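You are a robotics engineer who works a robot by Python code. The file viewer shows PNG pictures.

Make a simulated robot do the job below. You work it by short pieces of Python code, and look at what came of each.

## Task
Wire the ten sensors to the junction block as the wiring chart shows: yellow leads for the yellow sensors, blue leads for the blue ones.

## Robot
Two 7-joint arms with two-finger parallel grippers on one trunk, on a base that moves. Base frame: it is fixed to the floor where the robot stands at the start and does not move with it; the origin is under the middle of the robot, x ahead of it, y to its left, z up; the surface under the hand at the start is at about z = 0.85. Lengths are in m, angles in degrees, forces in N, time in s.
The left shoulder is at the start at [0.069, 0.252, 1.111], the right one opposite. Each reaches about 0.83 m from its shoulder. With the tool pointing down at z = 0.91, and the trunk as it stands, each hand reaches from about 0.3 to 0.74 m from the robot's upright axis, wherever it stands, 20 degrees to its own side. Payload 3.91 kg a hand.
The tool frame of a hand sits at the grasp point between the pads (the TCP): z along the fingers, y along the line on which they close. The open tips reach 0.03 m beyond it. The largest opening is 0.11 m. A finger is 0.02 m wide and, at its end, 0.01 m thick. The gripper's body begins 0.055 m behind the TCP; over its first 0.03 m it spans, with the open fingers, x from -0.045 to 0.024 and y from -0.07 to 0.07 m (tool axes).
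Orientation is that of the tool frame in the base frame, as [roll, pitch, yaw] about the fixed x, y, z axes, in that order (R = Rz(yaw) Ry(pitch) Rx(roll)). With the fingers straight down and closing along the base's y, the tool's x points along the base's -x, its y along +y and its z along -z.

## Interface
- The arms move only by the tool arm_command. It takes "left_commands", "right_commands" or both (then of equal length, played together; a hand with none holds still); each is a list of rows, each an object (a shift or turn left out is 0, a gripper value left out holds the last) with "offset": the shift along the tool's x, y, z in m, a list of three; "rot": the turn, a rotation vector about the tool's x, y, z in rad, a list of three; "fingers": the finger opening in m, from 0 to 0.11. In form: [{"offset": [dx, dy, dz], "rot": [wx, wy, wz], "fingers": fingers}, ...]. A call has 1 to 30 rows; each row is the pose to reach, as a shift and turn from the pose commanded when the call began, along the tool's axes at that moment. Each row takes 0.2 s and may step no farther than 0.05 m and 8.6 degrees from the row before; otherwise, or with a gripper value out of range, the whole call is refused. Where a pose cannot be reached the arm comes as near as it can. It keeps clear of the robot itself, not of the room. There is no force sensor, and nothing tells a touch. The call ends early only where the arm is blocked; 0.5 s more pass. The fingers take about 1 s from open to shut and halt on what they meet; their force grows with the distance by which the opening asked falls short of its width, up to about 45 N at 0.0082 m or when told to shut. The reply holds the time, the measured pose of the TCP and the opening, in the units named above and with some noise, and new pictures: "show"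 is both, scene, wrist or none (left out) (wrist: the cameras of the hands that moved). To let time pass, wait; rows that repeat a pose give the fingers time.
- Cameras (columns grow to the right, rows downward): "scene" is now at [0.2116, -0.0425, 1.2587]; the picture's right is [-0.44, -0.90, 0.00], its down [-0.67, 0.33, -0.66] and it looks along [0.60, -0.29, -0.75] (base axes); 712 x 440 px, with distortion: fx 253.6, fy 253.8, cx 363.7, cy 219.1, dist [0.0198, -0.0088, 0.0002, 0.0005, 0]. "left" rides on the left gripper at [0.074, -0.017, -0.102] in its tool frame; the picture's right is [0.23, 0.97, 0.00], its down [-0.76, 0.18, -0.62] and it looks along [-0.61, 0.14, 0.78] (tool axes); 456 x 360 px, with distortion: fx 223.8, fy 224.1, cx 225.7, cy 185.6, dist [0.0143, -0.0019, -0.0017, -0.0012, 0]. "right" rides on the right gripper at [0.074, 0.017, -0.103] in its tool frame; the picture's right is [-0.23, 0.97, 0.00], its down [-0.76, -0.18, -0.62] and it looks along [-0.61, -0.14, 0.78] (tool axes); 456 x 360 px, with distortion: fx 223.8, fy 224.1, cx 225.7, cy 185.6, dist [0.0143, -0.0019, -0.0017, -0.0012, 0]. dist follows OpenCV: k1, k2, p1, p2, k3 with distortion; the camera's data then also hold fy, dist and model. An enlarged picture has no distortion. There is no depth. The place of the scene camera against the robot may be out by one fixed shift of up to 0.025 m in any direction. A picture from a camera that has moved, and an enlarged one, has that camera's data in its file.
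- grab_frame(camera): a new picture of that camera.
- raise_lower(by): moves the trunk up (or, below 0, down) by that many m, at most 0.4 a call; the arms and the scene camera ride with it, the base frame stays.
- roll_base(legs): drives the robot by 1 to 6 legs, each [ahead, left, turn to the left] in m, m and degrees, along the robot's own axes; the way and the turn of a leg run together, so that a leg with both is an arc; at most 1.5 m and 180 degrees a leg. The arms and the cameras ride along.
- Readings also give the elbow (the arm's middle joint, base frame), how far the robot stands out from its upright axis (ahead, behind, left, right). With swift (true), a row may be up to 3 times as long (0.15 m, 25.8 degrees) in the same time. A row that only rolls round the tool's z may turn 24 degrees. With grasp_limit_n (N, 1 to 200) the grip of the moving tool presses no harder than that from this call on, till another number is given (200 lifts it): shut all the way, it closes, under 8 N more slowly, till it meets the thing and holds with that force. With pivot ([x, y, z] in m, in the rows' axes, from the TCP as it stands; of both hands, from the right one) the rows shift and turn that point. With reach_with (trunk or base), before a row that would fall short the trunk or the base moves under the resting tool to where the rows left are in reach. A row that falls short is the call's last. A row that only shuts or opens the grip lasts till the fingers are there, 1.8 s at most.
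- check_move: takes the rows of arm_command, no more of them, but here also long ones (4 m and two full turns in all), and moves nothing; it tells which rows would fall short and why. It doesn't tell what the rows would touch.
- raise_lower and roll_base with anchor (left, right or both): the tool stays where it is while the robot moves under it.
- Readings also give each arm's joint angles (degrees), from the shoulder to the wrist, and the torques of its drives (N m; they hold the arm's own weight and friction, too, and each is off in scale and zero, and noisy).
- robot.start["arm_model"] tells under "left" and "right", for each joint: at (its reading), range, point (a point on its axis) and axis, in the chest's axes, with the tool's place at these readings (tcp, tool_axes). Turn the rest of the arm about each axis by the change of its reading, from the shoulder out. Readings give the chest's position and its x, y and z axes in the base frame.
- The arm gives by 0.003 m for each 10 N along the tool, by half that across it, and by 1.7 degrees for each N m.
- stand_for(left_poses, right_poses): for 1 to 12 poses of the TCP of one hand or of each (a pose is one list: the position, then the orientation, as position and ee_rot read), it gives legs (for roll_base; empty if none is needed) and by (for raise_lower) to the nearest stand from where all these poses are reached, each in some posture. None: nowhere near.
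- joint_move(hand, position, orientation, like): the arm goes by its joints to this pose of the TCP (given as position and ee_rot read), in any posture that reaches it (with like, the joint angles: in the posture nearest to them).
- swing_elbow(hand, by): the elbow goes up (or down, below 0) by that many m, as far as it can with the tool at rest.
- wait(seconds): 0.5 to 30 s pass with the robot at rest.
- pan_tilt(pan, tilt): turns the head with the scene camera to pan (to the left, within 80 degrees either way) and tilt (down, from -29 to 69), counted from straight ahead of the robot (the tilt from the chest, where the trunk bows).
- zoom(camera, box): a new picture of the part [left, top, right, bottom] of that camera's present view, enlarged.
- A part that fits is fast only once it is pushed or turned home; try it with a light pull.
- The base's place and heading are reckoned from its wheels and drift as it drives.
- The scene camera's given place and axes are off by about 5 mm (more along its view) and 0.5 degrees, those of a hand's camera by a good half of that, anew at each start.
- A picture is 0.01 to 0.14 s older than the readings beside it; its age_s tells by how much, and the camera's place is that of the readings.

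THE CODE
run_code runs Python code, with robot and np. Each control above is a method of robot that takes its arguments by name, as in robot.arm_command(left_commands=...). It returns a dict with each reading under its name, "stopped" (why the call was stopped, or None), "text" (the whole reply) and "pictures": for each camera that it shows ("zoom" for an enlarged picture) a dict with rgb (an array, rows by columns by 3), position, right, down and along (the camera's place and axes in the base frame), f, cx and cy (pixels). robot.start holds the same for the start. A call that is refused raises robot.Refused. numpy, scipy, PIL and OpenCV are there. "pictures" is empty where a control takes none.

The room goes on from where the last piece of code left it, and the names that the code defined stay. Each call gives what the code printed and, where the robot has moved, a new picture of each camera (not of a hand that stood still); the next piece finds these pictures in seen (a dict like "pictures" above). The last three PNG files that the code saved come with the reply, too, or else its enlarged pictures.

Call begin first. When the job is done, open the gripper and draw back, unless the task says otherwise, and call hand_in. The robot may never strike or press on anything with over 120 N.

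Request:
begin()

```text
The code runs in /workdir/runs/start0.
t: 0.0
left_position: [0.4326, 0.0054, 1.156]
left_ee_rot: [179.9, 0.0, -180.0]
left_grip_width: 0.1101
left_joint angles: [135.0, 9.9, -68.1, 89.4, -73.0, 113.9, -93.6]
left_joint torques: [17.09, 1.5, 6.97, -0.52, 0.02, -0.05, 0.07]
left_elbow: [0.3873, 0.2798, 1.2133]
right_position: [0.3652, -0.381, 1.1772]
right_ee_rot: [-180.0, 0.1, 180.0]
right_grip_width: 0.11
right_joint angles: [26.4, 121.0, 30.0, 111.2, 129.0, -100.1, 33.9]
right_joint torques: [8.67, 10.03, 6.21, -5.46, 0.01, -0.02, 0.06]
right_elbow: [0.1013, -0.5301, 1.2927]
trunk travel left (down, up): [-0.375, 0.139]
robot x, y, heading: [-0.0009, -0.0004, 0.1]
stands out: [0.483, 0.3, 0.351, 0.61]
chest position: [0.0509, -0.0003, 1.1201]
chest axes: [[0.8749, 0.0, -0.4843], [0.0, 1.0, 0.0], [0.4843, 0.0, 0.8749]]
head pan, tilt: [-25.9, 48.3]
at 0 s; pictures: scene, right, left
```

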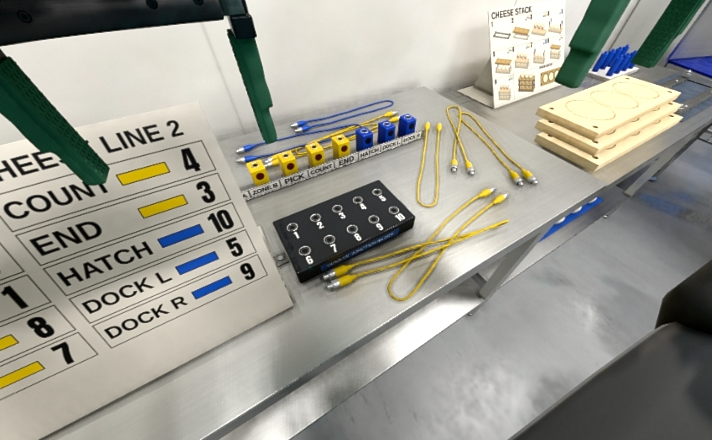

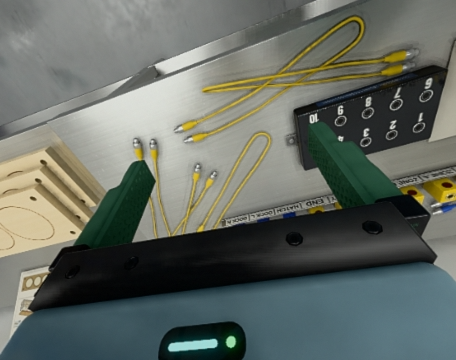

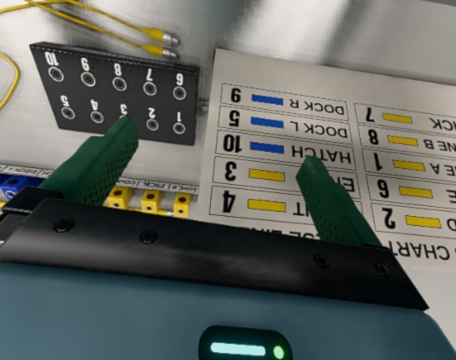

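```python
import time, cv2
from PIL import Image
print(robot.start.keys())
print(robot.start["arm_model"])
p=robot.start['pictures']['scene']
print({k:v for k,v in p.items() if k!='rgb'})
r=robot.zoom(camera='scene',box=[220,80,440,220]); 
Image.fromarray(r['pictures']['zoom']['rgb']).save('a.png')
print(r['text']); print({k:(v if k!='rgb' else v.shape) for k,v in r['pictures']['zoom'].items()})
r=robot.zoom(camera='scene',box=[260,170,540,320]); 
Image.fromarray(r['pictures']['zoom']['rgb']).save('b.png')
r=robot.zoom(camera='scene',box=[390,80,570,220]); 
Image.fromarray(r['pictures']['zoom']['rgb']).save('c.png')
```

```text
dict_keys(['stopped', 'text', 't', 'left_position', 'left_ee_rot', 'left_grip_width', 'left_joint angles', 'left_joint torques', 'left_elbow', 'right_position', 'right_ee_rot', 'right_grip_width', 'right_joint angles', 'right_joint torques', 'right_elbow', 'trunk travel left (down, up)', 'robot x, y, heading', 'stands out', 'chest position', 'chest axes', 'head pan, tilt', 'pictures', 'arm_model'])
{'left': {'at': [134.97, 9.86, -68.08, 89.41, -72.98, 113.89, -93.63], 'range': [[-66.0, 170.0], [-23.0, 147.0], [-147.0, 147.0], [2.0, 144.0], [-164.0, 164.0], [-115.0, 115.0], [-172.0, 172.0]], 'point': [[0.02, 0.182, 0.0], [0.02, 0.252, 0.0], [0.0896, 0.2691, 0.0695], [0.2474, 0.2816, 0.243], [0.2542, 0.1973, 0.3015], [0.224, 0.0068, 0.3816], [0.2507, 0.0067, 0.3335]], 'axis': [[0.0, -1.0, 0.0], [-0.7068, 0.0, 0.7074], [-0.697, -0.1713, -0.6963], [0.7009, -0.3678, -0.6111], [0.1443, 0.9122, -0.3835], [0.8731, 0.065, 0.4832], [-0.4843, 0.0004, 0.8749]], 'slides': [False, False, False, False, False, False, False], 'tcp': [0.316, 0.0067, 0.2154], 'tool_axes': [[-0.8749, -0.0017, -0.4843], [-0.0013, 1.0, -0.0012], [0.4843, -0.0004, -0.8749]]}, 'right':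 {'at': [26.35, 121.03, 29.95, 111.15, 129.02, -100.07, 33.9], 'range': [[-66.0, 170.0], [-23.0, 147.0], [-147.0, 147.0], [2.0, 144.0], [-164.0, 164.0], [-115.0, 115.0], [-172.0, 172.0]], 'point': [[0.02, -0.182, 0.0], [0.02, -0.252, 0.0], [-0.0028, -0.3376, 0.0461], [-0.0386, -0.5294, 0.1768], [0.0233, -0.4966, 0.252], [0.1548, -0.3819, 0.3668], [0.1815, -0.3819, 0.3187]], 'axis': [[0.0, -1.0, 0.0], [-0.8961, 0.0, -0.4439], [-0.2288, -0.8569, 0.4619], [-0.7769, 0.4467, 0.4437], [0.6296, 0.5492, 0.5495], [0.4878, -0.8299, 0.2707], [0.4853, 0.0, -0.8744]], 'slides': [False, False, False, False, False, False, False], 'tcp': [0.247, -0.3819, 0.2007], 'tool_axes': [[-0.8744, -0.0001, -0.4853], [-0.0001, 1.0, 0.0], [0.4853, 0.0, -0.8744]]}}
{'position': array([ 0.2116, -0.0425,  1.2587]), 'right': array([-0.4361, -0.8999,  0.    ]), 'down': array([-0.6724,  0.3259, -0.6646]), 'along': array([ 0.5981, -0.2898, -0.7472]), 'f': 253.6, 'cx': 363.7, 'cy': 219.1, 'fy': 253.8, 'dist': array([ 0.0198, -0.0088,  0.0002,  0.0005,  0.    ]), 'model': 'radial', 'age_s': 0.038}
3.18 times; it has an f, cx and cy of its own
{'position': array([ 0.2116, -0.0425,  1.2587]), 'right': array([-0.4361, -0.8999,  0.    ]), 'down': array([-0.6724,  0.3259, -0.6646]), 'along': array([ 0.5981, -0.2898, -0.7472]), 'f': 806.2, 'cx': 462.3, 'cy': 439.6, 'age_s': 0.038, 'rgb': (443, 712, 3)}
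at 0 s; pictures: a.png, b.png, c.png
```

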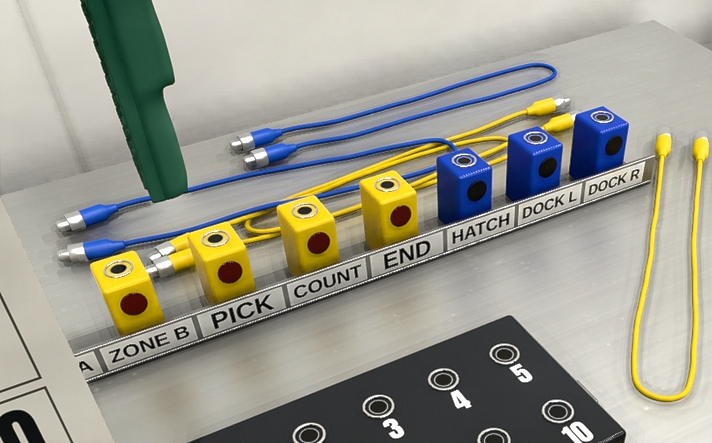

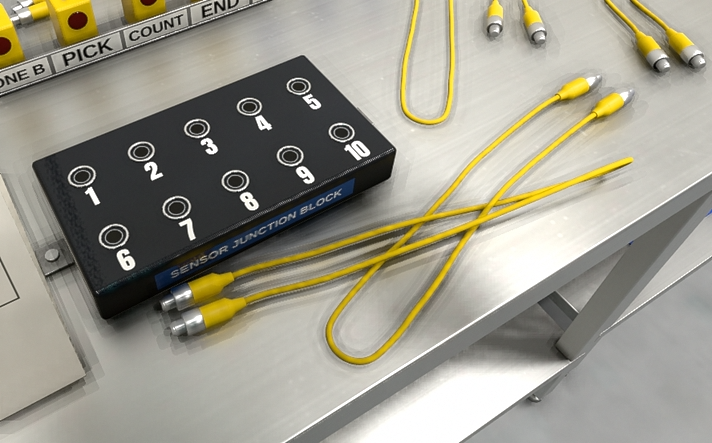

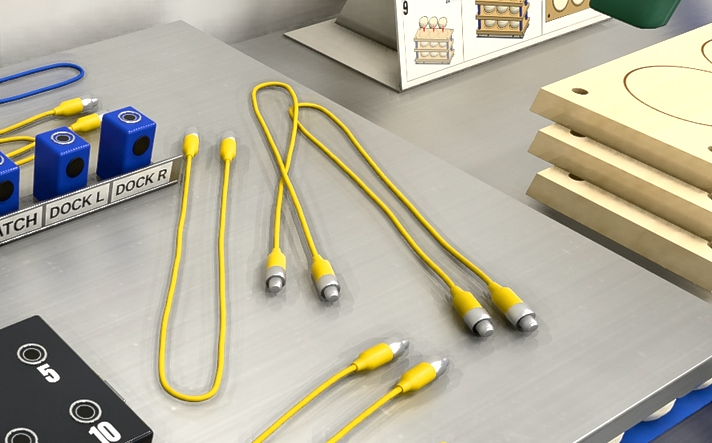

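```python
r=robot.pan_tilt(pan=15,tilt=45)
print(r['text'])
Image.fromarray(r['pictures']['scene']['rgb']).save('a.png')
r=robot.zoom(camera='left',box=[190,30,456,260]); 
Image.fromarray(r['pictures']['zoom']['rgb'][::-1,::-1]).save('b.png')
```

```text
t: 1.5
left_position: [0.4326, 0.0054, 1.156]
left_ee_rot: [179.9, 0.0, -180.0]
left_grip_width: 0.1101
left_joint angles: [135.0, 9.9, -68.1, 89.4, -73.0, 113.9, -93.6]
left_joint torques: [17.1, 1.5, 6.94, -0.51, 0.03, -0.06, 0.07]
left_elbow: [0.3873, 0.2798, 1.2133]
right_position: [0.3652, -0.381, 1.1772]
right_ee_rot: [-180.0, 0.1, 180.0]
right_grip_width: 0.11
right_joint angles: [26.4, 121.0, 29.9, 111.2, 129.0, -100.1, 33.9]
right_joint torques: [8.62, 10.06, 6.04, -5.63, 0.0, -0.03, 0.09]
right_elbow: [0.1013, -0.5301, 1.2927]
trunk travel left (down, up): [-0.375, 0.139]
robot x, y, heading: [-0.0009, -0.0004, 0.1]
stands out: [0.483, 0.3, 0.351, 0.61]
chest position: [0.0509, -0.0003, 1.1201]
chest axes: [[0.8749, 0.0, -0.4843], [0.0, 1.0, 0.0], [0.4843, 0.0, 0.8749]]
head pan, tilt: [15.0, 45.1]
at 1 s; pictures: scene, a.png, b.png
```

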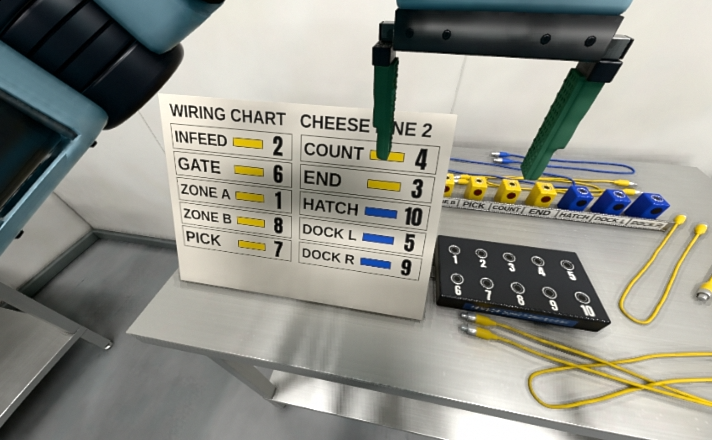

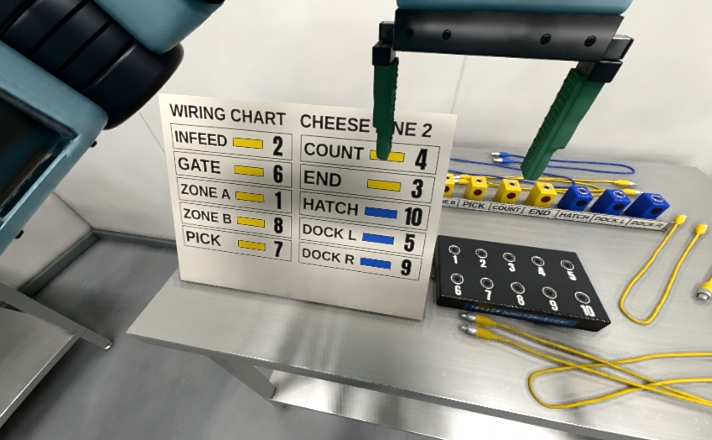

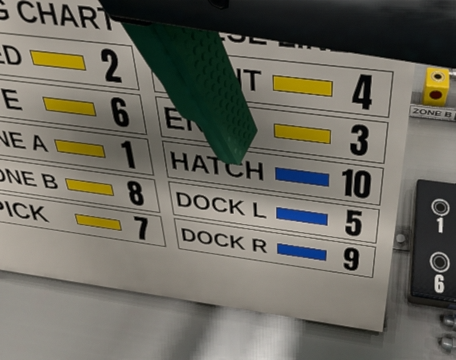

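```python
from scipy.spatial.transform import Rotation as Rot, Slerp
np.set_printoptions(precision=4,suppress=True,linewidth=160)
def ray(p,uv):
    uv=np.array(uv,float).reshape(-1,2)
    fy=p.get('fy',p['f'])
    if p.get('dist') is not None:
        K=np.array([[p['f'],0,p['cx']],[0,fy,p['cy']],[0,0,1]])
        n=cv2.undistortPoints(uv.reshape(-1,1,2),K,np.array(p['dist'],float)).reshape(-1,2)
    else:
        n=np.c_[(uv[:,0]-p['cx'])/p['f'],(uv[:,1]-p['cy'])/fy]
    d=n[:,:1]*p['right']+n[:,1:]*p['down']+p['along']
    return d/np.linalg.norm(d,axis=1,keepdims=True)
def bp(p,uv,z):
    d=ray(p,uv); t=(z-p['position'][2])/d[:,2]
    return (p['position']+d*t[:,None]).squeeze()
def proj(p,X):
    X=np.array(X,float).reshape(-1,3)-p['position']
    c=np.c_[X@p['right'],X@p['down'],X@p['along']]
    fy=p.get('fy',p['f'])
    K=np.array([[p['f'],0,p['cx']],[0,fy,p['cy']],[0,0,1]])
    dist=np.array(p['dist'],float) if p.get('dist') is not None else np.zeros(5)
    return cv2.projectPoints(c,np.zeros(3),np.zeros(3),K,dist)[0].squeeze()
def tri(obs):
    A=np.zeros((3,3));b=np.zeros(3);ds=[]
    for p,uv in obs:
        d=ray(p,uv)[0];M=np.eye(3)-np.outer(d,d);A+=M;b+=M@p['position'];ds.append((M,p['position']))
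    X=np.linalg.solve(A,b)
    return X,[float(np.linalg.norm(M@(X-o))) for M,o in ds]
def save(p,name,flip=False,scale=1):
    im=p['rgb'] if isinstance(p,dict) else p
    if flip: im=im[::-1,::-1]
    if scale!=1: im=cv2.resize(np.ascontiguousarray(im),None,fx=scale,fy=scale,interpolation=cv2.INTER_CUBIC)
    Image.fromarray(np.ascontiguousarray(im)).save(name)
def zoom(cam,box): return robot.zoom(camera=cam,box=[int(round(b)) for b in box])['pictures']['zoom']
S0=robot.start['pictures']['scene'];L0=robot.start['pictures']['left'];R0=robot.start['pictures']['right']
S1=seen['scene']
print('p6',tri([(S0,(305,251)),(S1,(457,278)),(L0,(179,93)),(R0,(427,96))]))
print('p1',tri([(S0,(292,227)),(S1,(454,249)),(L0,(179,128)),(R0,(419,126))]))
print('p5',tri([(S0,(378,192)),(S1,(568,264)),(L0,(68,113))]))
print('p10',tri([(S0,(395,210)),(S1,(583,297)),(L0,(56,75))]))
print('zoneB',bp(S0,[(257,164.5),(287,155),(316,146),(341,138),(366,130),(388,123),(409,117)],0.90))
print('table',bp(S0,[(425,87),(607,186),(210,437)],0.85), bp(S1,[(127,332),(178,279),(424,320)],0.85))
print('chart top',tri([(S0,(198,102)),(S1,(457,114))]))
print(S1['position'])
```

```text
p6 (array([ 0.4837, -0.0619,  0.8897]), [0.0014751406173053687, 0.0043552534522359335, 0.00588899604123646, 0.0025959311283821986])
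p1 (array([ 0.543 , -0.0563,  0.8901]), [0.003930145827806517, 0.005673767903307906, 0.006597822436320115, 0.0048319071225042835])
p5 (array([ 0.5445, -0.2308,  0.9106]), [0.004790254208848101, 0.00496810682916188, 0.00895275981771034])
p10 (array([ 0.4928, -0.2419,  0.9013]), [0.004162494717882879, 0.005128460977741965, 0.008913284293898639])
zoneB [[ 0.7604 -0.032   0.9   ]
 [ 0.7679 -0.1046  0.9   ]
 [ 0.7749 -0.1809  0.9   ]
 [ 0.7823 -0.2525  0.9   ]
 [ 0.7902 -0.3299  0.9   ]
 [ 0.7974 -0.4031  0.9   ]
 [ 0.8011 -0.4757  0.9   ]]
table [[ 1.0646 -0.7265  0.85  ]
 [ 0.3794 -0.7747  0.85  ]
 [ 0.3016  0.1217  0.85  ]] [[ 0.2792  0.4309  0.85  ]
 [ 0.3798  0.4258  0.85  ]
 [ 0.42   -0.0231  0.85  ]]
chart top (array([ 0.5441, -0.0022,  1.136 ]), [0.0011276153296713657, 0.001127615329671553])
[0.2219 0.0264 1.2643]
at 1 s; pictures: none, as the robot has not moved
```

```python
ST={'r':robot.start}
def upd(r):
    ST['r']=r
    if r.get('stopped'): print('STOPPED:',r['stopped'])
    return r
def pose(h,r=None):
    r=r or ST['r']
    return np.array(r[h+'_position'],float),Rot.from_euler('xyz',r[h+'_ee_rot'],degrees=True).as_matrix()
def eul(R): return [float(a) for a in Rot.from_matrix(R).as_euler('xyz',degrees=True)]
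r=upd(robot.raise_lower(by=0.139)); print(r['text'])
r=upd(robot.pan_tilt(pan=-25,tilt=55))
S2=r['pictures']['scene']; print(S2['position'])
```

```text
t: 3.7
left_position: [0.434, 0.0054, 1.2924]
left_ee_rot: [-180.0, -0.1, -179.9]
left_grip_width: 0.1101
left_joint angles: [112.8, 7.1, -70.4, 75.7, -79.6, 114.0, -106.5]
left_joint torques: [18.83, 1.28, 6.65, 0.17, 0.11, 0.03, 0.07]
left_elbow: [0.3262, 0.2634, 1.3571]
right_position: [0.3661, -0.381, 1.3136]
right_ee_rot: [179.8, -0.1, 180.0]
right_grip_width: 0.11
right_joint angles: [-4.1, 131.2, 26.7, 100.5, 131.5, -91.6, 25.4]
right_joint torques: [11.69, 8.14, 6.4, -5.66, -0.03, -0.08, 0.1]
right_elbow: [0.0779, -0.4946, 1.4775]
trunk travel left (down, up): [-0.514, 0.0]
robot x, y, heading: [-0.0007, -0.0004, 0.1]
stands out: [0.481, 0.28, 0.339, 0.574]
chest position: [-0.0127, -0.0006, 1.2608]
chest axes: [[0.9906, 0.0001, -0.1366], [-0.0001, 1.0, 0.0002], [0.1366, -0.0001, 0.9906]]
head pan, tilt: [15.0, 45.1]
[ 0.0935 -0.0372  1.4066]
at 5 s; pictures: scene, right, left
```

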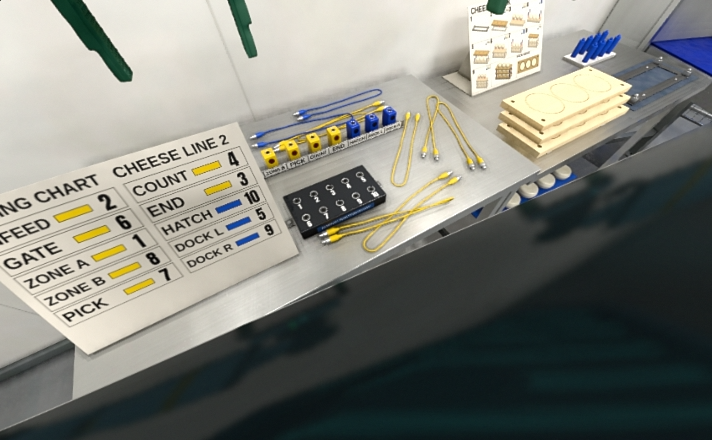

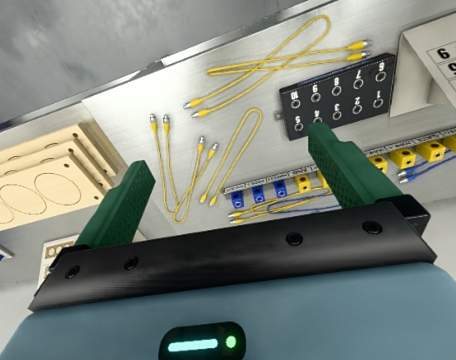

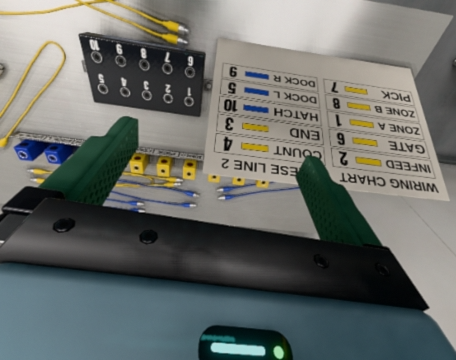

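```python
def Rdown(yaw=0,tilt=0):
    # fingers down, closing along y; yaw about base z; tilt>0: fingers lean toward tool -x (forward at yaw 0)
    R=np.array([[-1,0,0],[0,1,0],[0,0,-1.]])
    return Rot.from_euler('z',yaw,degrees=True).as_matrix()@Rot.from_euler('y',-tilt,degrees=True).as_matrix()@R
def rows_to(p0,R0,wps,step=0.04,astep=7.5,fingers=None):
    rows=[];pa,Ra=p0,R0
    for (p,R) in wps:
        p=np.array(p,float)
        rv=Rot.from_matrix(Ra.T@R).as_rotvec()
        n=max(1,int(np.ceil(max(np.linalg.norm(p-pa)/step,np.degrees(np.linalg.norm(rv))/astep))))
        for i in range(1,n+1):
            s=i/n; pi=pa+(p-pa)*s; Ri=Ra@Rot.from_rotvec(rv*s).as_matrix()
            rows.append((pi,Ri))
        pa,Ra=p,R
    return rows
def rel(p0,R0,rows,fingers=None):
    out=[]
    for p,R in rows:
        d={'offset':[float(v) for v in R0.T@(p-p0)],'rot':[float(v) for v in Rot.from_matrix(R0.T@R).as_rotvec()]}
        if fingers is not None: d['fingers']=float(fingers)
        out.append(d)
    return out
CMD={}
def path(h,wps,step=0.04,astep=7.5,fingers=None,show=None,usecmd=False,**kw):
    p0,R0=CMD[h] if (usecmd and h in CMD) else pose(h)
    rows=rows_to(p0,R0,wps,step,astep)
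    while rows:
        ch=rows[:30];rows=rows[30:]
        args={h+'_commands':rel(p0,R0,ch,fingers)}
        if show and not rows: args['show']=show
        r=upd(robot.arm_command(**args,**kw))
        p0,R0=ch[-1]; CMD[h]=(p0,R0)
        pm,Rm=pose(h)
        e=np.linalg.norm(pm-p0);ea=np.degrees(Rot.from_matrix(Rm.T@R0).magnitude())
        if r.get('stopped') or e>0.004 or ea>2:
            print('off by',pm-p0,round(ea,1),'|',r['text'].split('\n')[0][:300])
            if r.get('stopped') or e>0.01: 
                CMD.pop(h,None); return r
    return r
def move(h,p,R=None,**kw):
    if R is None: R=(CMD[h][1] if (kw.get('usecmd') and h in CMD) else pose(h)[1])
    return path(h,[(p,R)],**kw)
def check(h,wps):
    p0,R0=pose(h)
    r=robot.check_move(**{h+'_commands':rel(p0,R0,[(np.array(p,float),R) for p,R in wps])})
    return r['text']
print(check('left',[([0.66,0.12,1.26],Rdown(0,-15))]))
print(check('right',[([0.6,-0.3,1.15],Rdown(0,-15))]))
```

```text
left hand would fall short: row 1 (row 1: joint 6 at its end (1 is at the shoulder); short by 0.115 m and 7.0 degrees; no clear posture reaches the last pose from here; it does with the base 0.2 m ahead and 0.0 to the left; with reach_with the robot looks for a place from which the rows are in reach)
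right hand would fall short: row 1 (row 1: joint 1, 2 at its end (1 is at the shoulder); short by 0.074 m and 3.0 degrees; the last pose is in reach with the trunk moved by -0.05 m; with reach_with the robot looks for a place from which the rows are in reach)
at 5 s; pictures: scene
```

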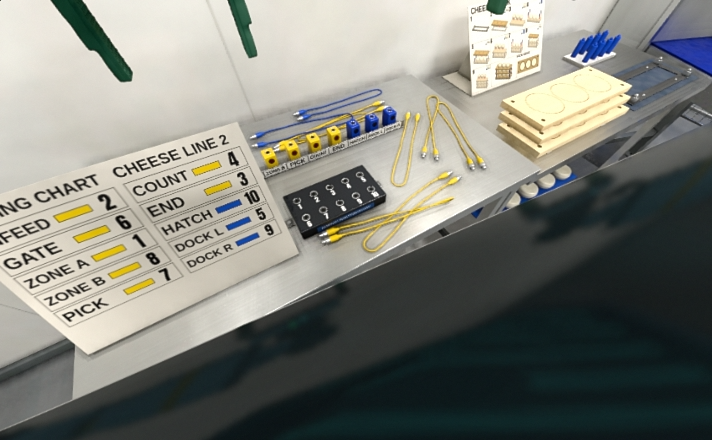

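```python
AM=robot.start['arm_model']
def rotm(a,t):
    K=np.array([[0,-a[2],a[1]],[a[2],0,-a[0]],[-a[1],a[0],0]])
    return np.eye(3)+np.sin(t)*K+(1-np.cos(t))*K@K
MD={}
for h in AM:
    m=AM[h]; ax=np.array(m['axis']);ax/=np.linalg.norm(ax,axis=1,keepdims=True)
    MD[h]=dict(at=np.array(m['at']),rng=np.array(m['range']),pt=np.array(m['point']),ax=ax,tcp=np.array(m['tcp']),R=Rot.from_matrix(np.array(m['tool_axes']).T).as_matrix())
def chest(r=None):
    r=r or ST['r']
    return np.array(r['chest position']),Rot.from_matrix(np.array(r['chest axes']).T).as_matrix()
def fk(h,q,ch=None):
    m=MD[h]; t,R=ch or chest(); t=t.copy()
    P=[];A=[]
    for i in range(7):
        P.append(R@m['pt'][i]+t);A.append(R@m['ax'][i])
        Ri=rotm(m['ax'][i],np.radians(q[i]-m['at'][i]))
        t=t+R@(m['pt'][i]-Ri@m['pt'][i]);R=R@Ri
    return R@m['tcp']+t,R@m['R'],np.array(P),np.array(A)
for h in MD:
    p,R,P,A=fk(h,ST['r'][h+'_joint angles']);print(p,eul(R),pose(h)[0]);print(P)
    p,R,P,A=fk(h,np.zeros(7),(np.zeros(3),np.eye(3)));print(p,R);print(np.c_[P,A])
```

```text
[0.4318 0.0072 1.2959] [179.8971220948731, 0.07242425680818852, -179.9785198058797] [0.4336 0.0071 1.2935]
[[0.0047 0.1825 1.2594]
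 [0.0047 0.2525 1.2594]
 [0.1003 0.2648 1.2853]
 [0.3242 0.2656 1.3563]
 [0.3774 0.1899 1.4012]
 [0.4315 0.0068 1.4859]
 [0.4317 0.0069 1.4309]]
[ 0.0198  0.2521 -0.8299] [[-1.     -0.0001  0.0002]
 [-0.0001  1.      0.    ]
 [-0.0002  0.     -1.    ]]
[[ 0.02    0.182   0.      0.     -1.      0.    ]
 [ 0.02    0.252   0.      1.      0.      0.0001]
 [ 0.02    0.252  -0.0998 -0.     -0.0001  1.    ]
 [ 0.05    0.252  -0.3328  0.     -1.     -0.0001]
 [ 0.02    0.252  -0.4311 -0.0001 -0.0001  1.    ]
 [ 0.0199  0.2521 -0.64    0.0001 -1.     -0.0001]
 [ 0.0199  0.252  -0.695  -0.0002 -0.      1.    ]]
[ 0.3639 -0.3817  1.3167] [179.835557959511, -0.030741891989437577, -179.98197933859643] [ 0.3651 -0.3822  1.3139]
[[ 0.0047 -0.1815  1.2594]
 [ 0.0047 -0.2515  1.2594]
 [ 0.0181 -0.3268  1.3236]
 [ 0.0775 -0.4934  1.4781]
 [ 0.1754 -0.4718  1.5007]
 [ 0.364  -0.3822  1.5067]
 [ 0.364  -0.3821  1.4517]]
[ 0.0202 -0.252  -0.8299] [[-1.      0.0001  0.    ]
 [ 0.0001  1.      0.    ]
 [-0.      0.     -1.    ]]
[[ 0.02   -0.182   0.      0.     -1.      0.    ]
 [ 0.02   -0.252   0.     -1.      0.     -0.    ]
 [ 0.02   -0.2519 -0.0999  0.0001  0.     -1.    ]
 [ 0.0501 -0.2521 -0.3328  0.     -1.      0.0001]
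 [ 0.0201 -0.252  -0.4311  0.0001 -0.0001 -1.    ]
 [ 0.0202 -0.252  -0.64    0.     -1.     -0.    ]
 [ 0.0202 -0.252  -0.695   0.     -0.     -1.    ]]
at 5 s; pictures: none, as the robot has not moved
```

```python
def ik(h,p,R,q0,ch=None,iters=80,margin=2,center=0.0):
    m=MD[h];lo=m['rng'][:,0]+margin;hi=m['rng'][:,1]-margin
    q=np.clip(np.array(q0,float),lo,hi);ch=ch or chest()
    for k in range(iters):
        pc,Rc,P,A=fk(h,q,ch)
        e=np.r_[p-pc,0.25*Rot.from_matrix(R@Rc.T).as_rotvec()]
        en=np.linalg.norm(e)
        if en<2e-4 and (center==0 or k>iters//2): break
        J=np.vstack([np.cross(A,pc-P).T,0.25*A.T])
        w=np.ones(7)
        for _ in range(3):
            Jw=J*w
            Ji=Jw.T@np.linalg.inv(Jw@Jw.T+(1e-5+0.02*en*en)*np.eye(6))
            dq=Ji@e
            if center and k<iters*0.45:
                u=(q-(lo+hi)/2)/((hi-lo)/2)
                g=-center*u**7*w
                dq=dq+g-Ji@(Jw@g)
            dq=np.degrees(dq);mx=np.abs(dq).max()
            if mx>20:dq*=20/mx
            bad=((q>=hi-1e-6)&(dq>0))|((q<=lo+1e-6)&(dq<0))
            if not bad.any():break
            w[bad]=0
        q=np.clip(q+dq,lo,hi)
    return q,en
def jm(h,q):
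    m=MD[h];return float(min((q-m['rng'][:,0]).min(),(m['rng'][:,1]-q).min()))
def iks(h,p,R,ch=None,n=16,seed=0):
    rs=np.random.RandomState(seed);m=MD[h];out=[]
    for i in range(n):
        q,e=ik(h,np.array(p,float),R,rs.uniform(m['rng'][:,0]*0.8,m['rng'][:,1]*0.8),ch,center=0.5,iters=60)
        if e<1e-3 and all(np.abs(q-o).max()>25 for o in out): out.append(q)
    return sorted(out,key=lambda q:-jm(h,q))
t=time.time()
for q in iks('left',[0.62,0.1,1.25],Rdown(180,-25)): print(q.round(),jm('left',q))
print(time.time()-t)
print(check('left',[([0.57,0.1,1.27],Rdown(0,0))]))
print(check('left',[([0.57,0.1,1.27],Rdown(0,10))]))
print(check('right',[([0.55,-0.3,1.25],Rdown(0,0))]))
```

```text
[ 116.   14.  -92.   62.   86.  -83. -132.] 31.75685933756911
[114.  14. -88.  62. -97.  85.  48.] 29.535411209844156
[ 84. -21.   6.  62. 161. 113.   5.] 2.0
0.8547677993774414
every row is in reach
every row is in reach
every row is in reach
at 5 s; pictures: scene
```

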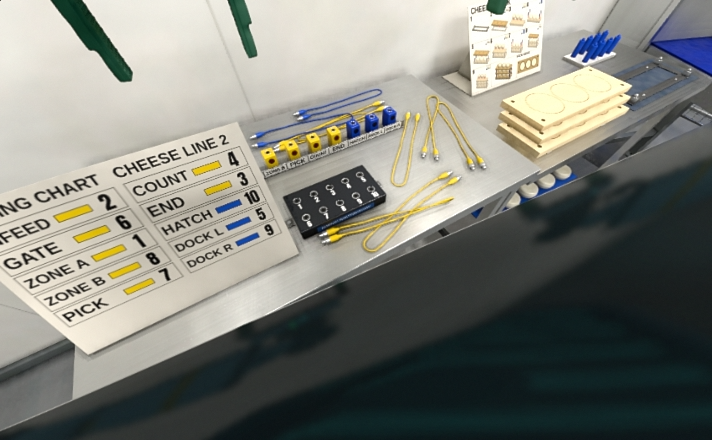

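```python
p,R=pose('left')
r=path('left',[(p,Rdown(90,0)),([0.5,0.08,1.29],Rdown(180,-10)),([0.68,0.12,1.26],Rdown(180,-32))],show='wrist')
print(r['text'])
L1=r['pictures']['left'];save(L1,'a.png',scale=2)
```

```text
t: 11.6
left_position: [0.6779, 0.1193, 1.2609]
left_ee_rot: [179.9, -31.8, 0.0]
left_grip_width: 0.1101
left_joint angles: [121.6, 8.4, -112.1, 46.9, -79.2, 68.1, 37.9]
left_joint torques: [22.46, 1.6, 4.61, -2.52, -0.39, -0.52, 0.1]
left_elbow: [0.3109, 0.2717, 1.3863]
right_position: [0.3642, -0.3819, 1.3152]
right_ee_rot: [180.0, 0.0, -180.0]
right_grip_width: 0.11
right_joint angles: [-4.8, 131.3, 26.6, 100.5, 131.4, -91.3, 25.3]
right_joint torques: [10.74, 8.45, 6.23, -6.11, 0.04, -0.02, 0.03]
right_elbow: [0.0753, -0.4936, 1.4782]
left joints allow a turn about the tool's z of: [210.0, -140.0]
trunk travel left (down, up): [-0.514, 0.0]
robot x, y, heading: [-0.0009, -0.0004, 0.1]
stands out: [0.703, 0.28, 0.352, 0.573]
chest position: [-0.0166, -0.001, 1.2627]
chest axes: [[0.9921, 0.0, -0.1252], [0.0, 1.0, 0.0001], [0.1252, -0.0001, 0.9921]]
head pan, tilt: [-24.9, 55.0]
at 12 s; pictures: scene, left, a.png
```

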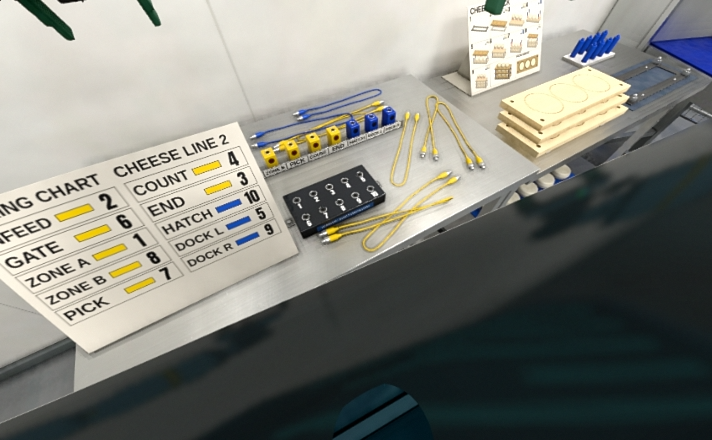

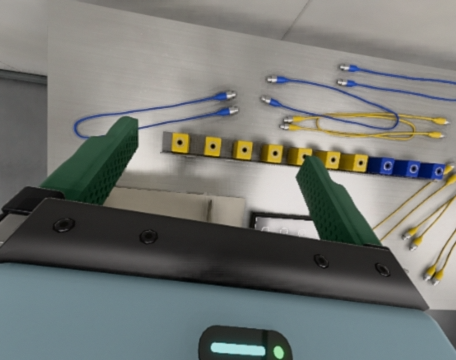

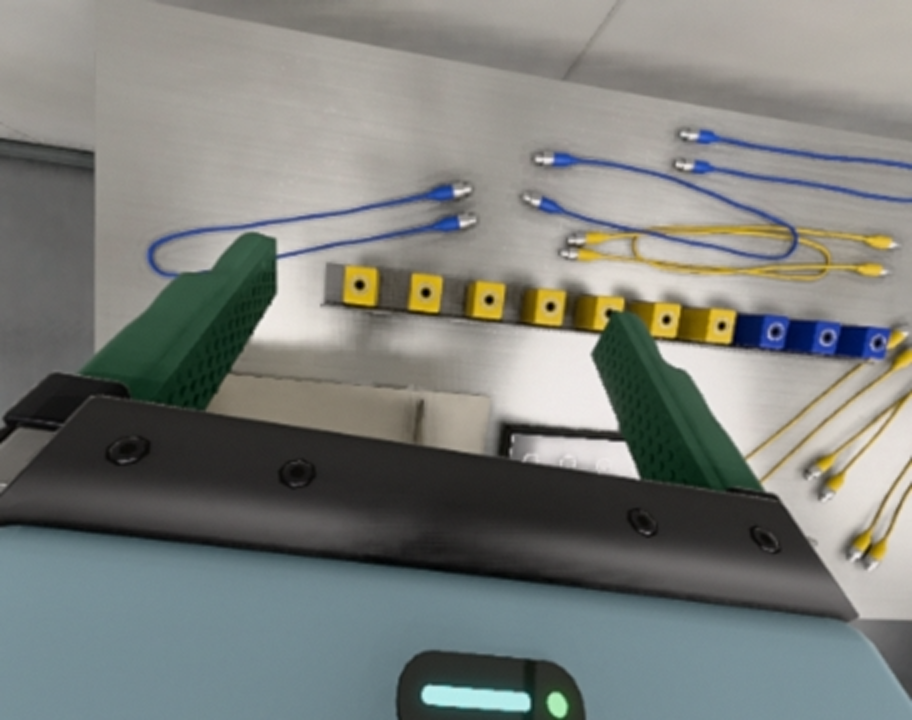

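```python
def ortho(p,xr,yr,z=0.855,res=0.001):
    xs=np.arange(xr[1],xr[0],-res);ys=np.arange(yr[1],yr[0],-res)
    Y,X=np.meshgrid(ys,xs)
    P=np.stack([X,Y,np.full_like(X,z)],-1).reshape(-1,3)-p['position']
    c=np.c_[P@p['right'],P@p['down'],P@p['along']]
    ok=c[:,2]>0.02
    x=c[:,0]/np.maximum(c[:,2],0.02);y=c[:,1]/np.maximum(c[:,2],0.02)
    if p.get('dist') is not None:
        k1,k2,p1,p2,k3=p['dist'];r2=x*x+y*y;ok&=r2<3.5
        f=1+k1*r2+k2*r2*r2
        x,y=x*f+2*p1*x*y+p2*(r2+2*x*x),y*f+p1*(r2+2*y*y)+2*p2*x*y
    u=p['f']*x+p['cx'];v=p.get('fy',p['f'])*y+p['cy'];u[~ok]=-10
    return cv2.remap(p['rgb'],u.reshape(X.shape).astype(np.float32),v.reshape(X.shape).astype(np.float32),cv2.INTER_CUBIC)
def grid(im,xr,yr,res=0.001,st=0.1):
    im=im.copy();ov=im.copy()
    for x in np.arange(np.ceil(xr[0]/st)*st,xr[1],st):
        v=int(round((xr[1]-x)/res));cv2.line(ov,(0,v),(im.shape[1],v),(255,0,0),1)
    for y in np.arange(np.ceil(yr[0]/st)*st,yr[1],st):
        u=int(round((yr[1]-y)/res));cv2.line(ov,(u,0),(u,im.shape[0]),(255,0,0),1)
    im=cv2.addWeighted(im,0.7,ov,0.3,0)
    for x in np.arange(np.ceil(xr[0]/st)*st,xr[1],st):
        v=int(round((xr[1]-x)/res));cv2.putText(im,'%.2f'%x,(2,v-2),0,0.4,(255,0,0),1)
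    for y in np.arange(np.ceil(yr[0]/st)*st,yr[1],st):
        u=int(round((yr[1]-y)/res));cv2.putText(im,'%.2f'%y,(u+2,12),0,0.4,(255,0,0),1)
    return im
ZL1=zoom('left',[150,60,310,190]);ZL2=zoom('left',[296,60,456,190])
save(ZL1,'a.png',scale=2);save(ZL2,'b.png',scale=2)
xr=(0.25,1.15);yr=(-0.85,0.55)
save(grid(ortho(L1,xr,yr),xr,yr),'c.png')
```

```text
at 12 s; pictures: a.png, b.png, c.png
```

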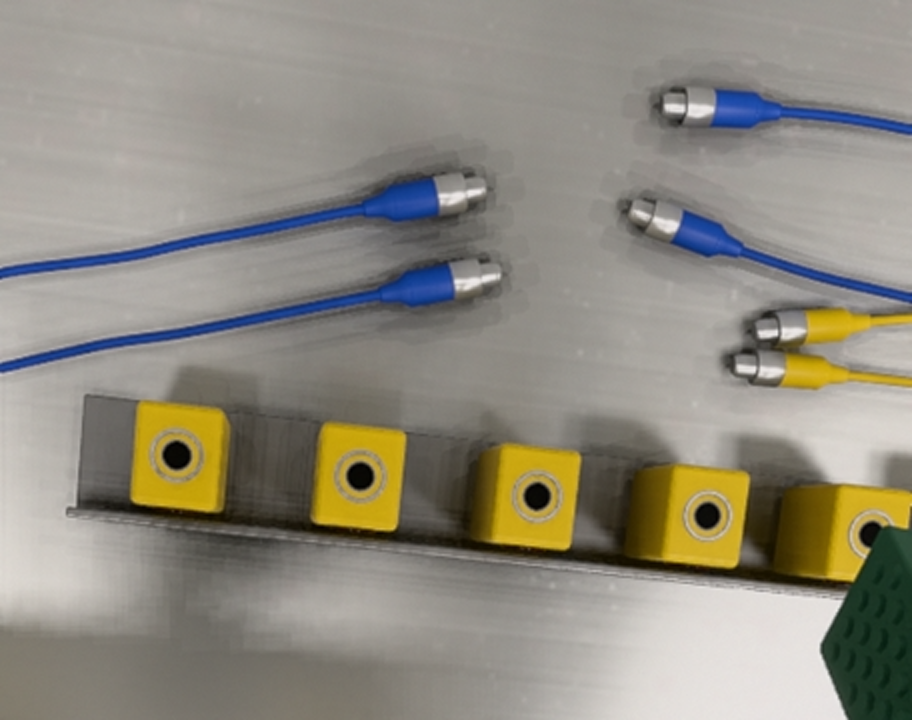

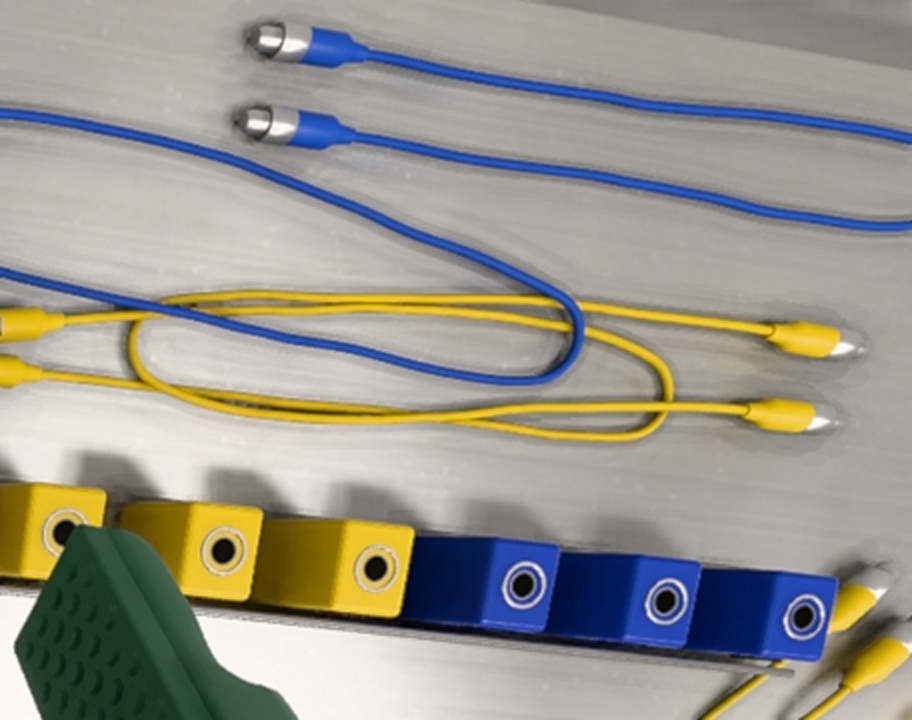

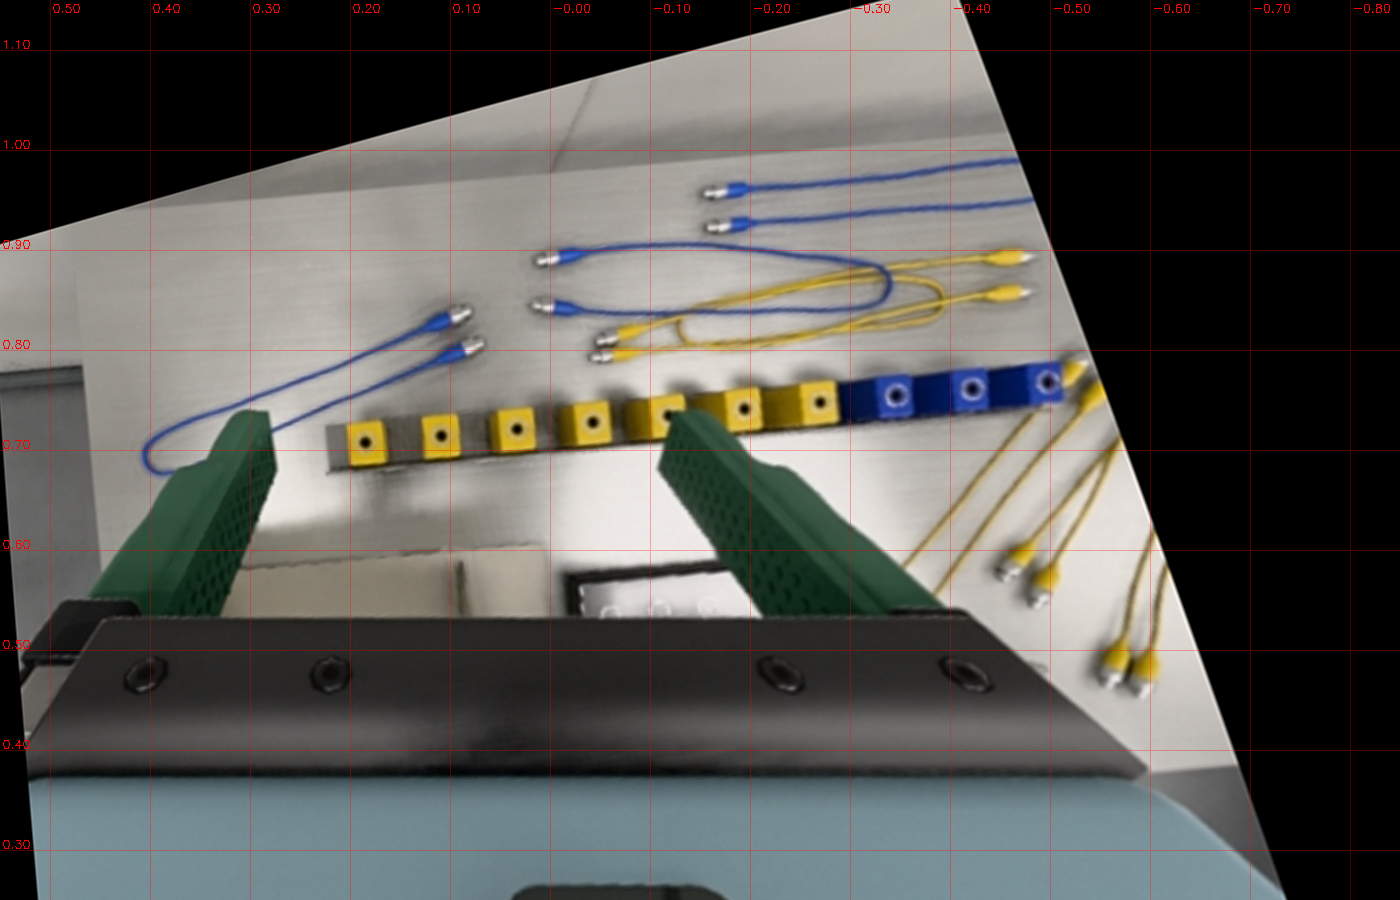

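```python
r=upd(robot.pan_tilt(pan=70,tilt=45));Sa=r['pictures']['scene'];save(Sa,'a.png')
r=upd(robot.pan_tilt(pan=-75,tilt=45));Sb=r['pictures']['scene'];save(Sb,'b.png')
r=upd(robot.pan_tilt(pan=-5,tilt=35));Sc=r['pictures']['scene']
```

```text
at 18 s; pictures: scene, a.png, b.png
```

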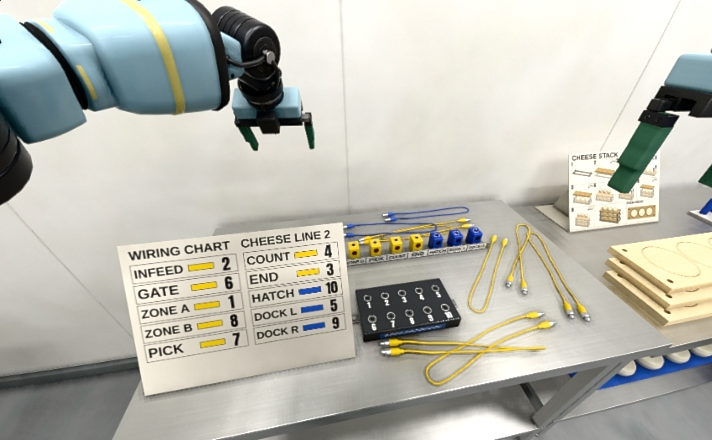

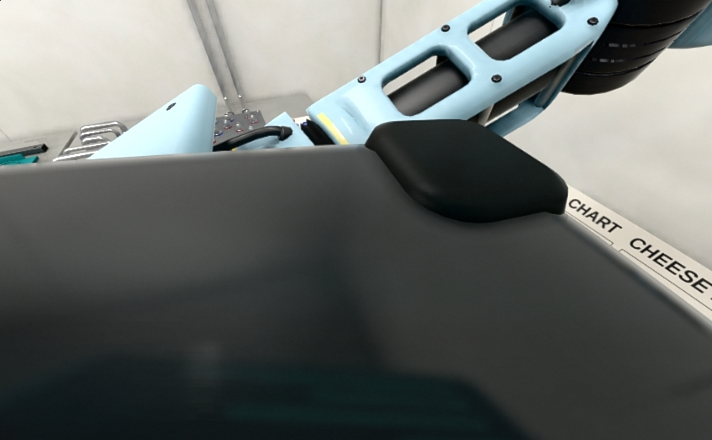

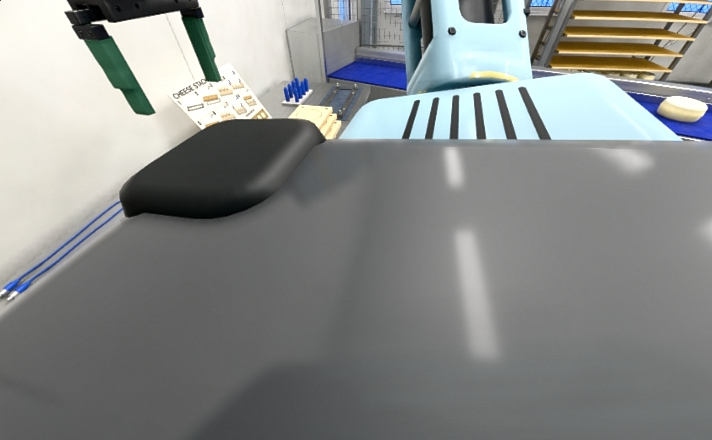

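```python
w=[([0.5,0.35,1.28],Rdown(200,-10)),([0.22,0.66,1.15],Rdown(265,15))]
print(check('left',w))
r=path('left',w,show='wrist');print(r['text'])
L2=r['pictures']['left'];save(L2,'a.png',scale=2,flip=True)
```

```text
every row is in reach
t: 22.5
left_position: [0.2204, 0.6597, 1.1484]
left_ee_rot: [-179.9, 15.1, 84.8]
left_grip_width: 0.1101
left_joint angles: [127.3, 103.4, -99.7, 84.4, -84.1, 115.4, 70.8]
left_joint torques: [4.35, -9.71, 6.94, 2.61, 0.1, 0.09, 0.11]
left_elbow: [-0.0364, 0.5845, 1.2323]
right_position: [0.3643, -0.3821, 1.3148]
right_ee_rot: [179.9, 0.0, -180.0]
right_grip_width: 0.11
right_joint angles: [-6.3, 131.6, 26.5, 100.2, 131.4, -90.7, 25.1]
right_joint torques: [11.21, 8.55, 6.2, -5.95, 0.01, -0.04, 0.05]
right_elbow: [0.0754, -0.4948, 1.4809]
left joints allow a turn about the tool's z of: [240.0, -100.0]
trunk travel left (down, up): [-0.514, 0.0]
robot x, y, heading: [-0.0009, -0.0004, 0.1]
stands out: [0.414, 0.28, 0.788, 0.572]
chest position: [-0.0194, -0.0011, 1.264]
chest axes: [[0.9939, 0.0, -0.1099], [0.0, 1.0, 0.0002], [0.1099, -0.0002, 0.9939]]
head pan, tilt: [-5.1, 35.1]
at 23 s; pictures: scene, left, a.png
```

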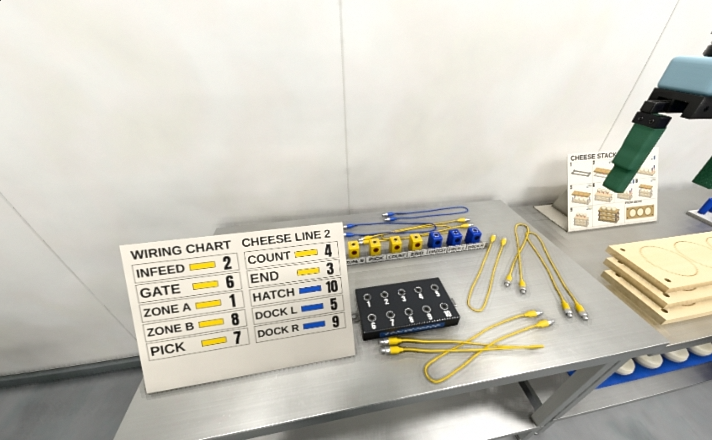

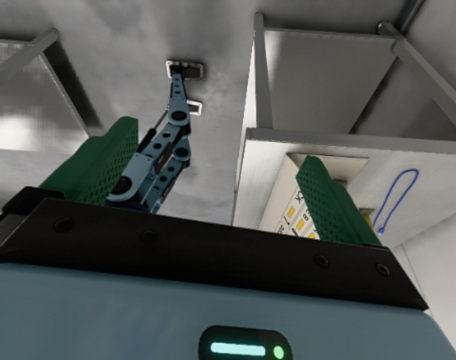

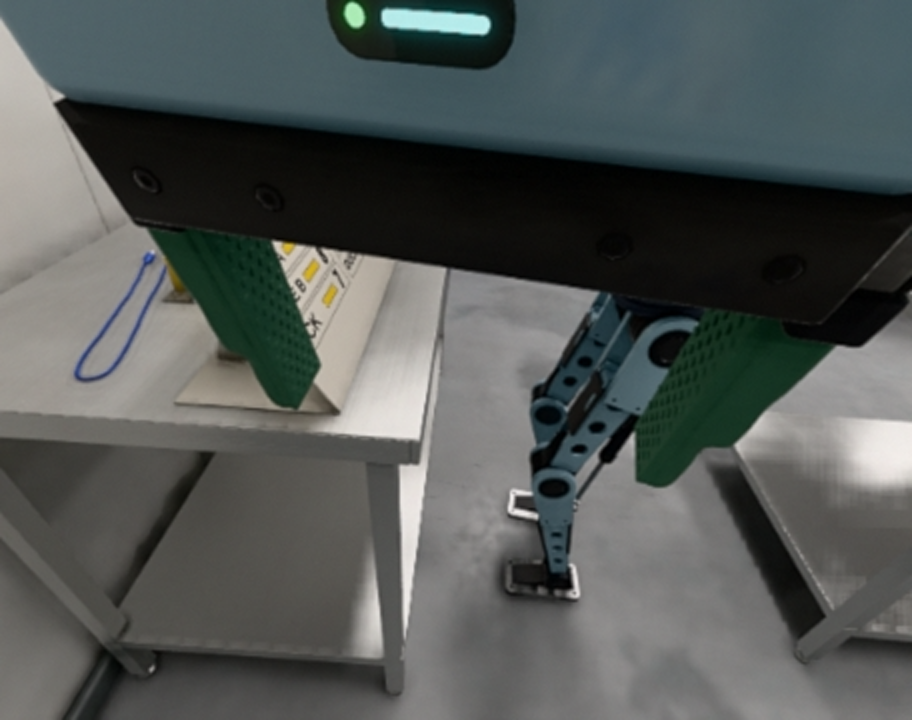

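```python
r=move('left',[0.2,0.66,1.1],Rdown(265,45),show='wrist')
L3=r['pictures']['left'];save(L3,'a.png',scale=2,flip=True)
TR=[(r['trunk travel left (down, up)'],r['chest position'],r['chest axes'])]
for by in [-0.07,-0.07]:
    r=upd(robot.raise_lower(by=by));TR.append((r['trunk travel left (down, up)'],r['chest position'],r['chest axes']));print(TR[-1],r['stands out'],r['left_position'],r['right_position'])
L4=robot.grab_frame(camera='left')['pictures']['left'];save(L4,'b.png',scale=2,flip=True)
```

```text
([-0.444, 0.07], [0.0301, -0.0002, 1.1941], [[0.9314, -0.0001, -0.3641], [0.0, 1.0, 0.0], [0.3641, 0.0, 0.9314]]) [0.414, 0.28, 0.857, 0.599] [0.2005, 0.6604, 1.0308] [0.3629, -0.3825, 1.2469]
([-0.374, 0.14], [0.0514, 0.0, 1.1223], [[0.8761, 0.0, -0.4821], [0.0, 1.0, -0.0001], [0.4821, 0.0001, 0.8761]]) [0.415, 0.299, 0.856, 0.603] [0.2003, 0.6595, 0.9601] [0.3645, -0.3816, 1.1774]
at 27 s; pictures: scene, right, left, a.png, b.png
```

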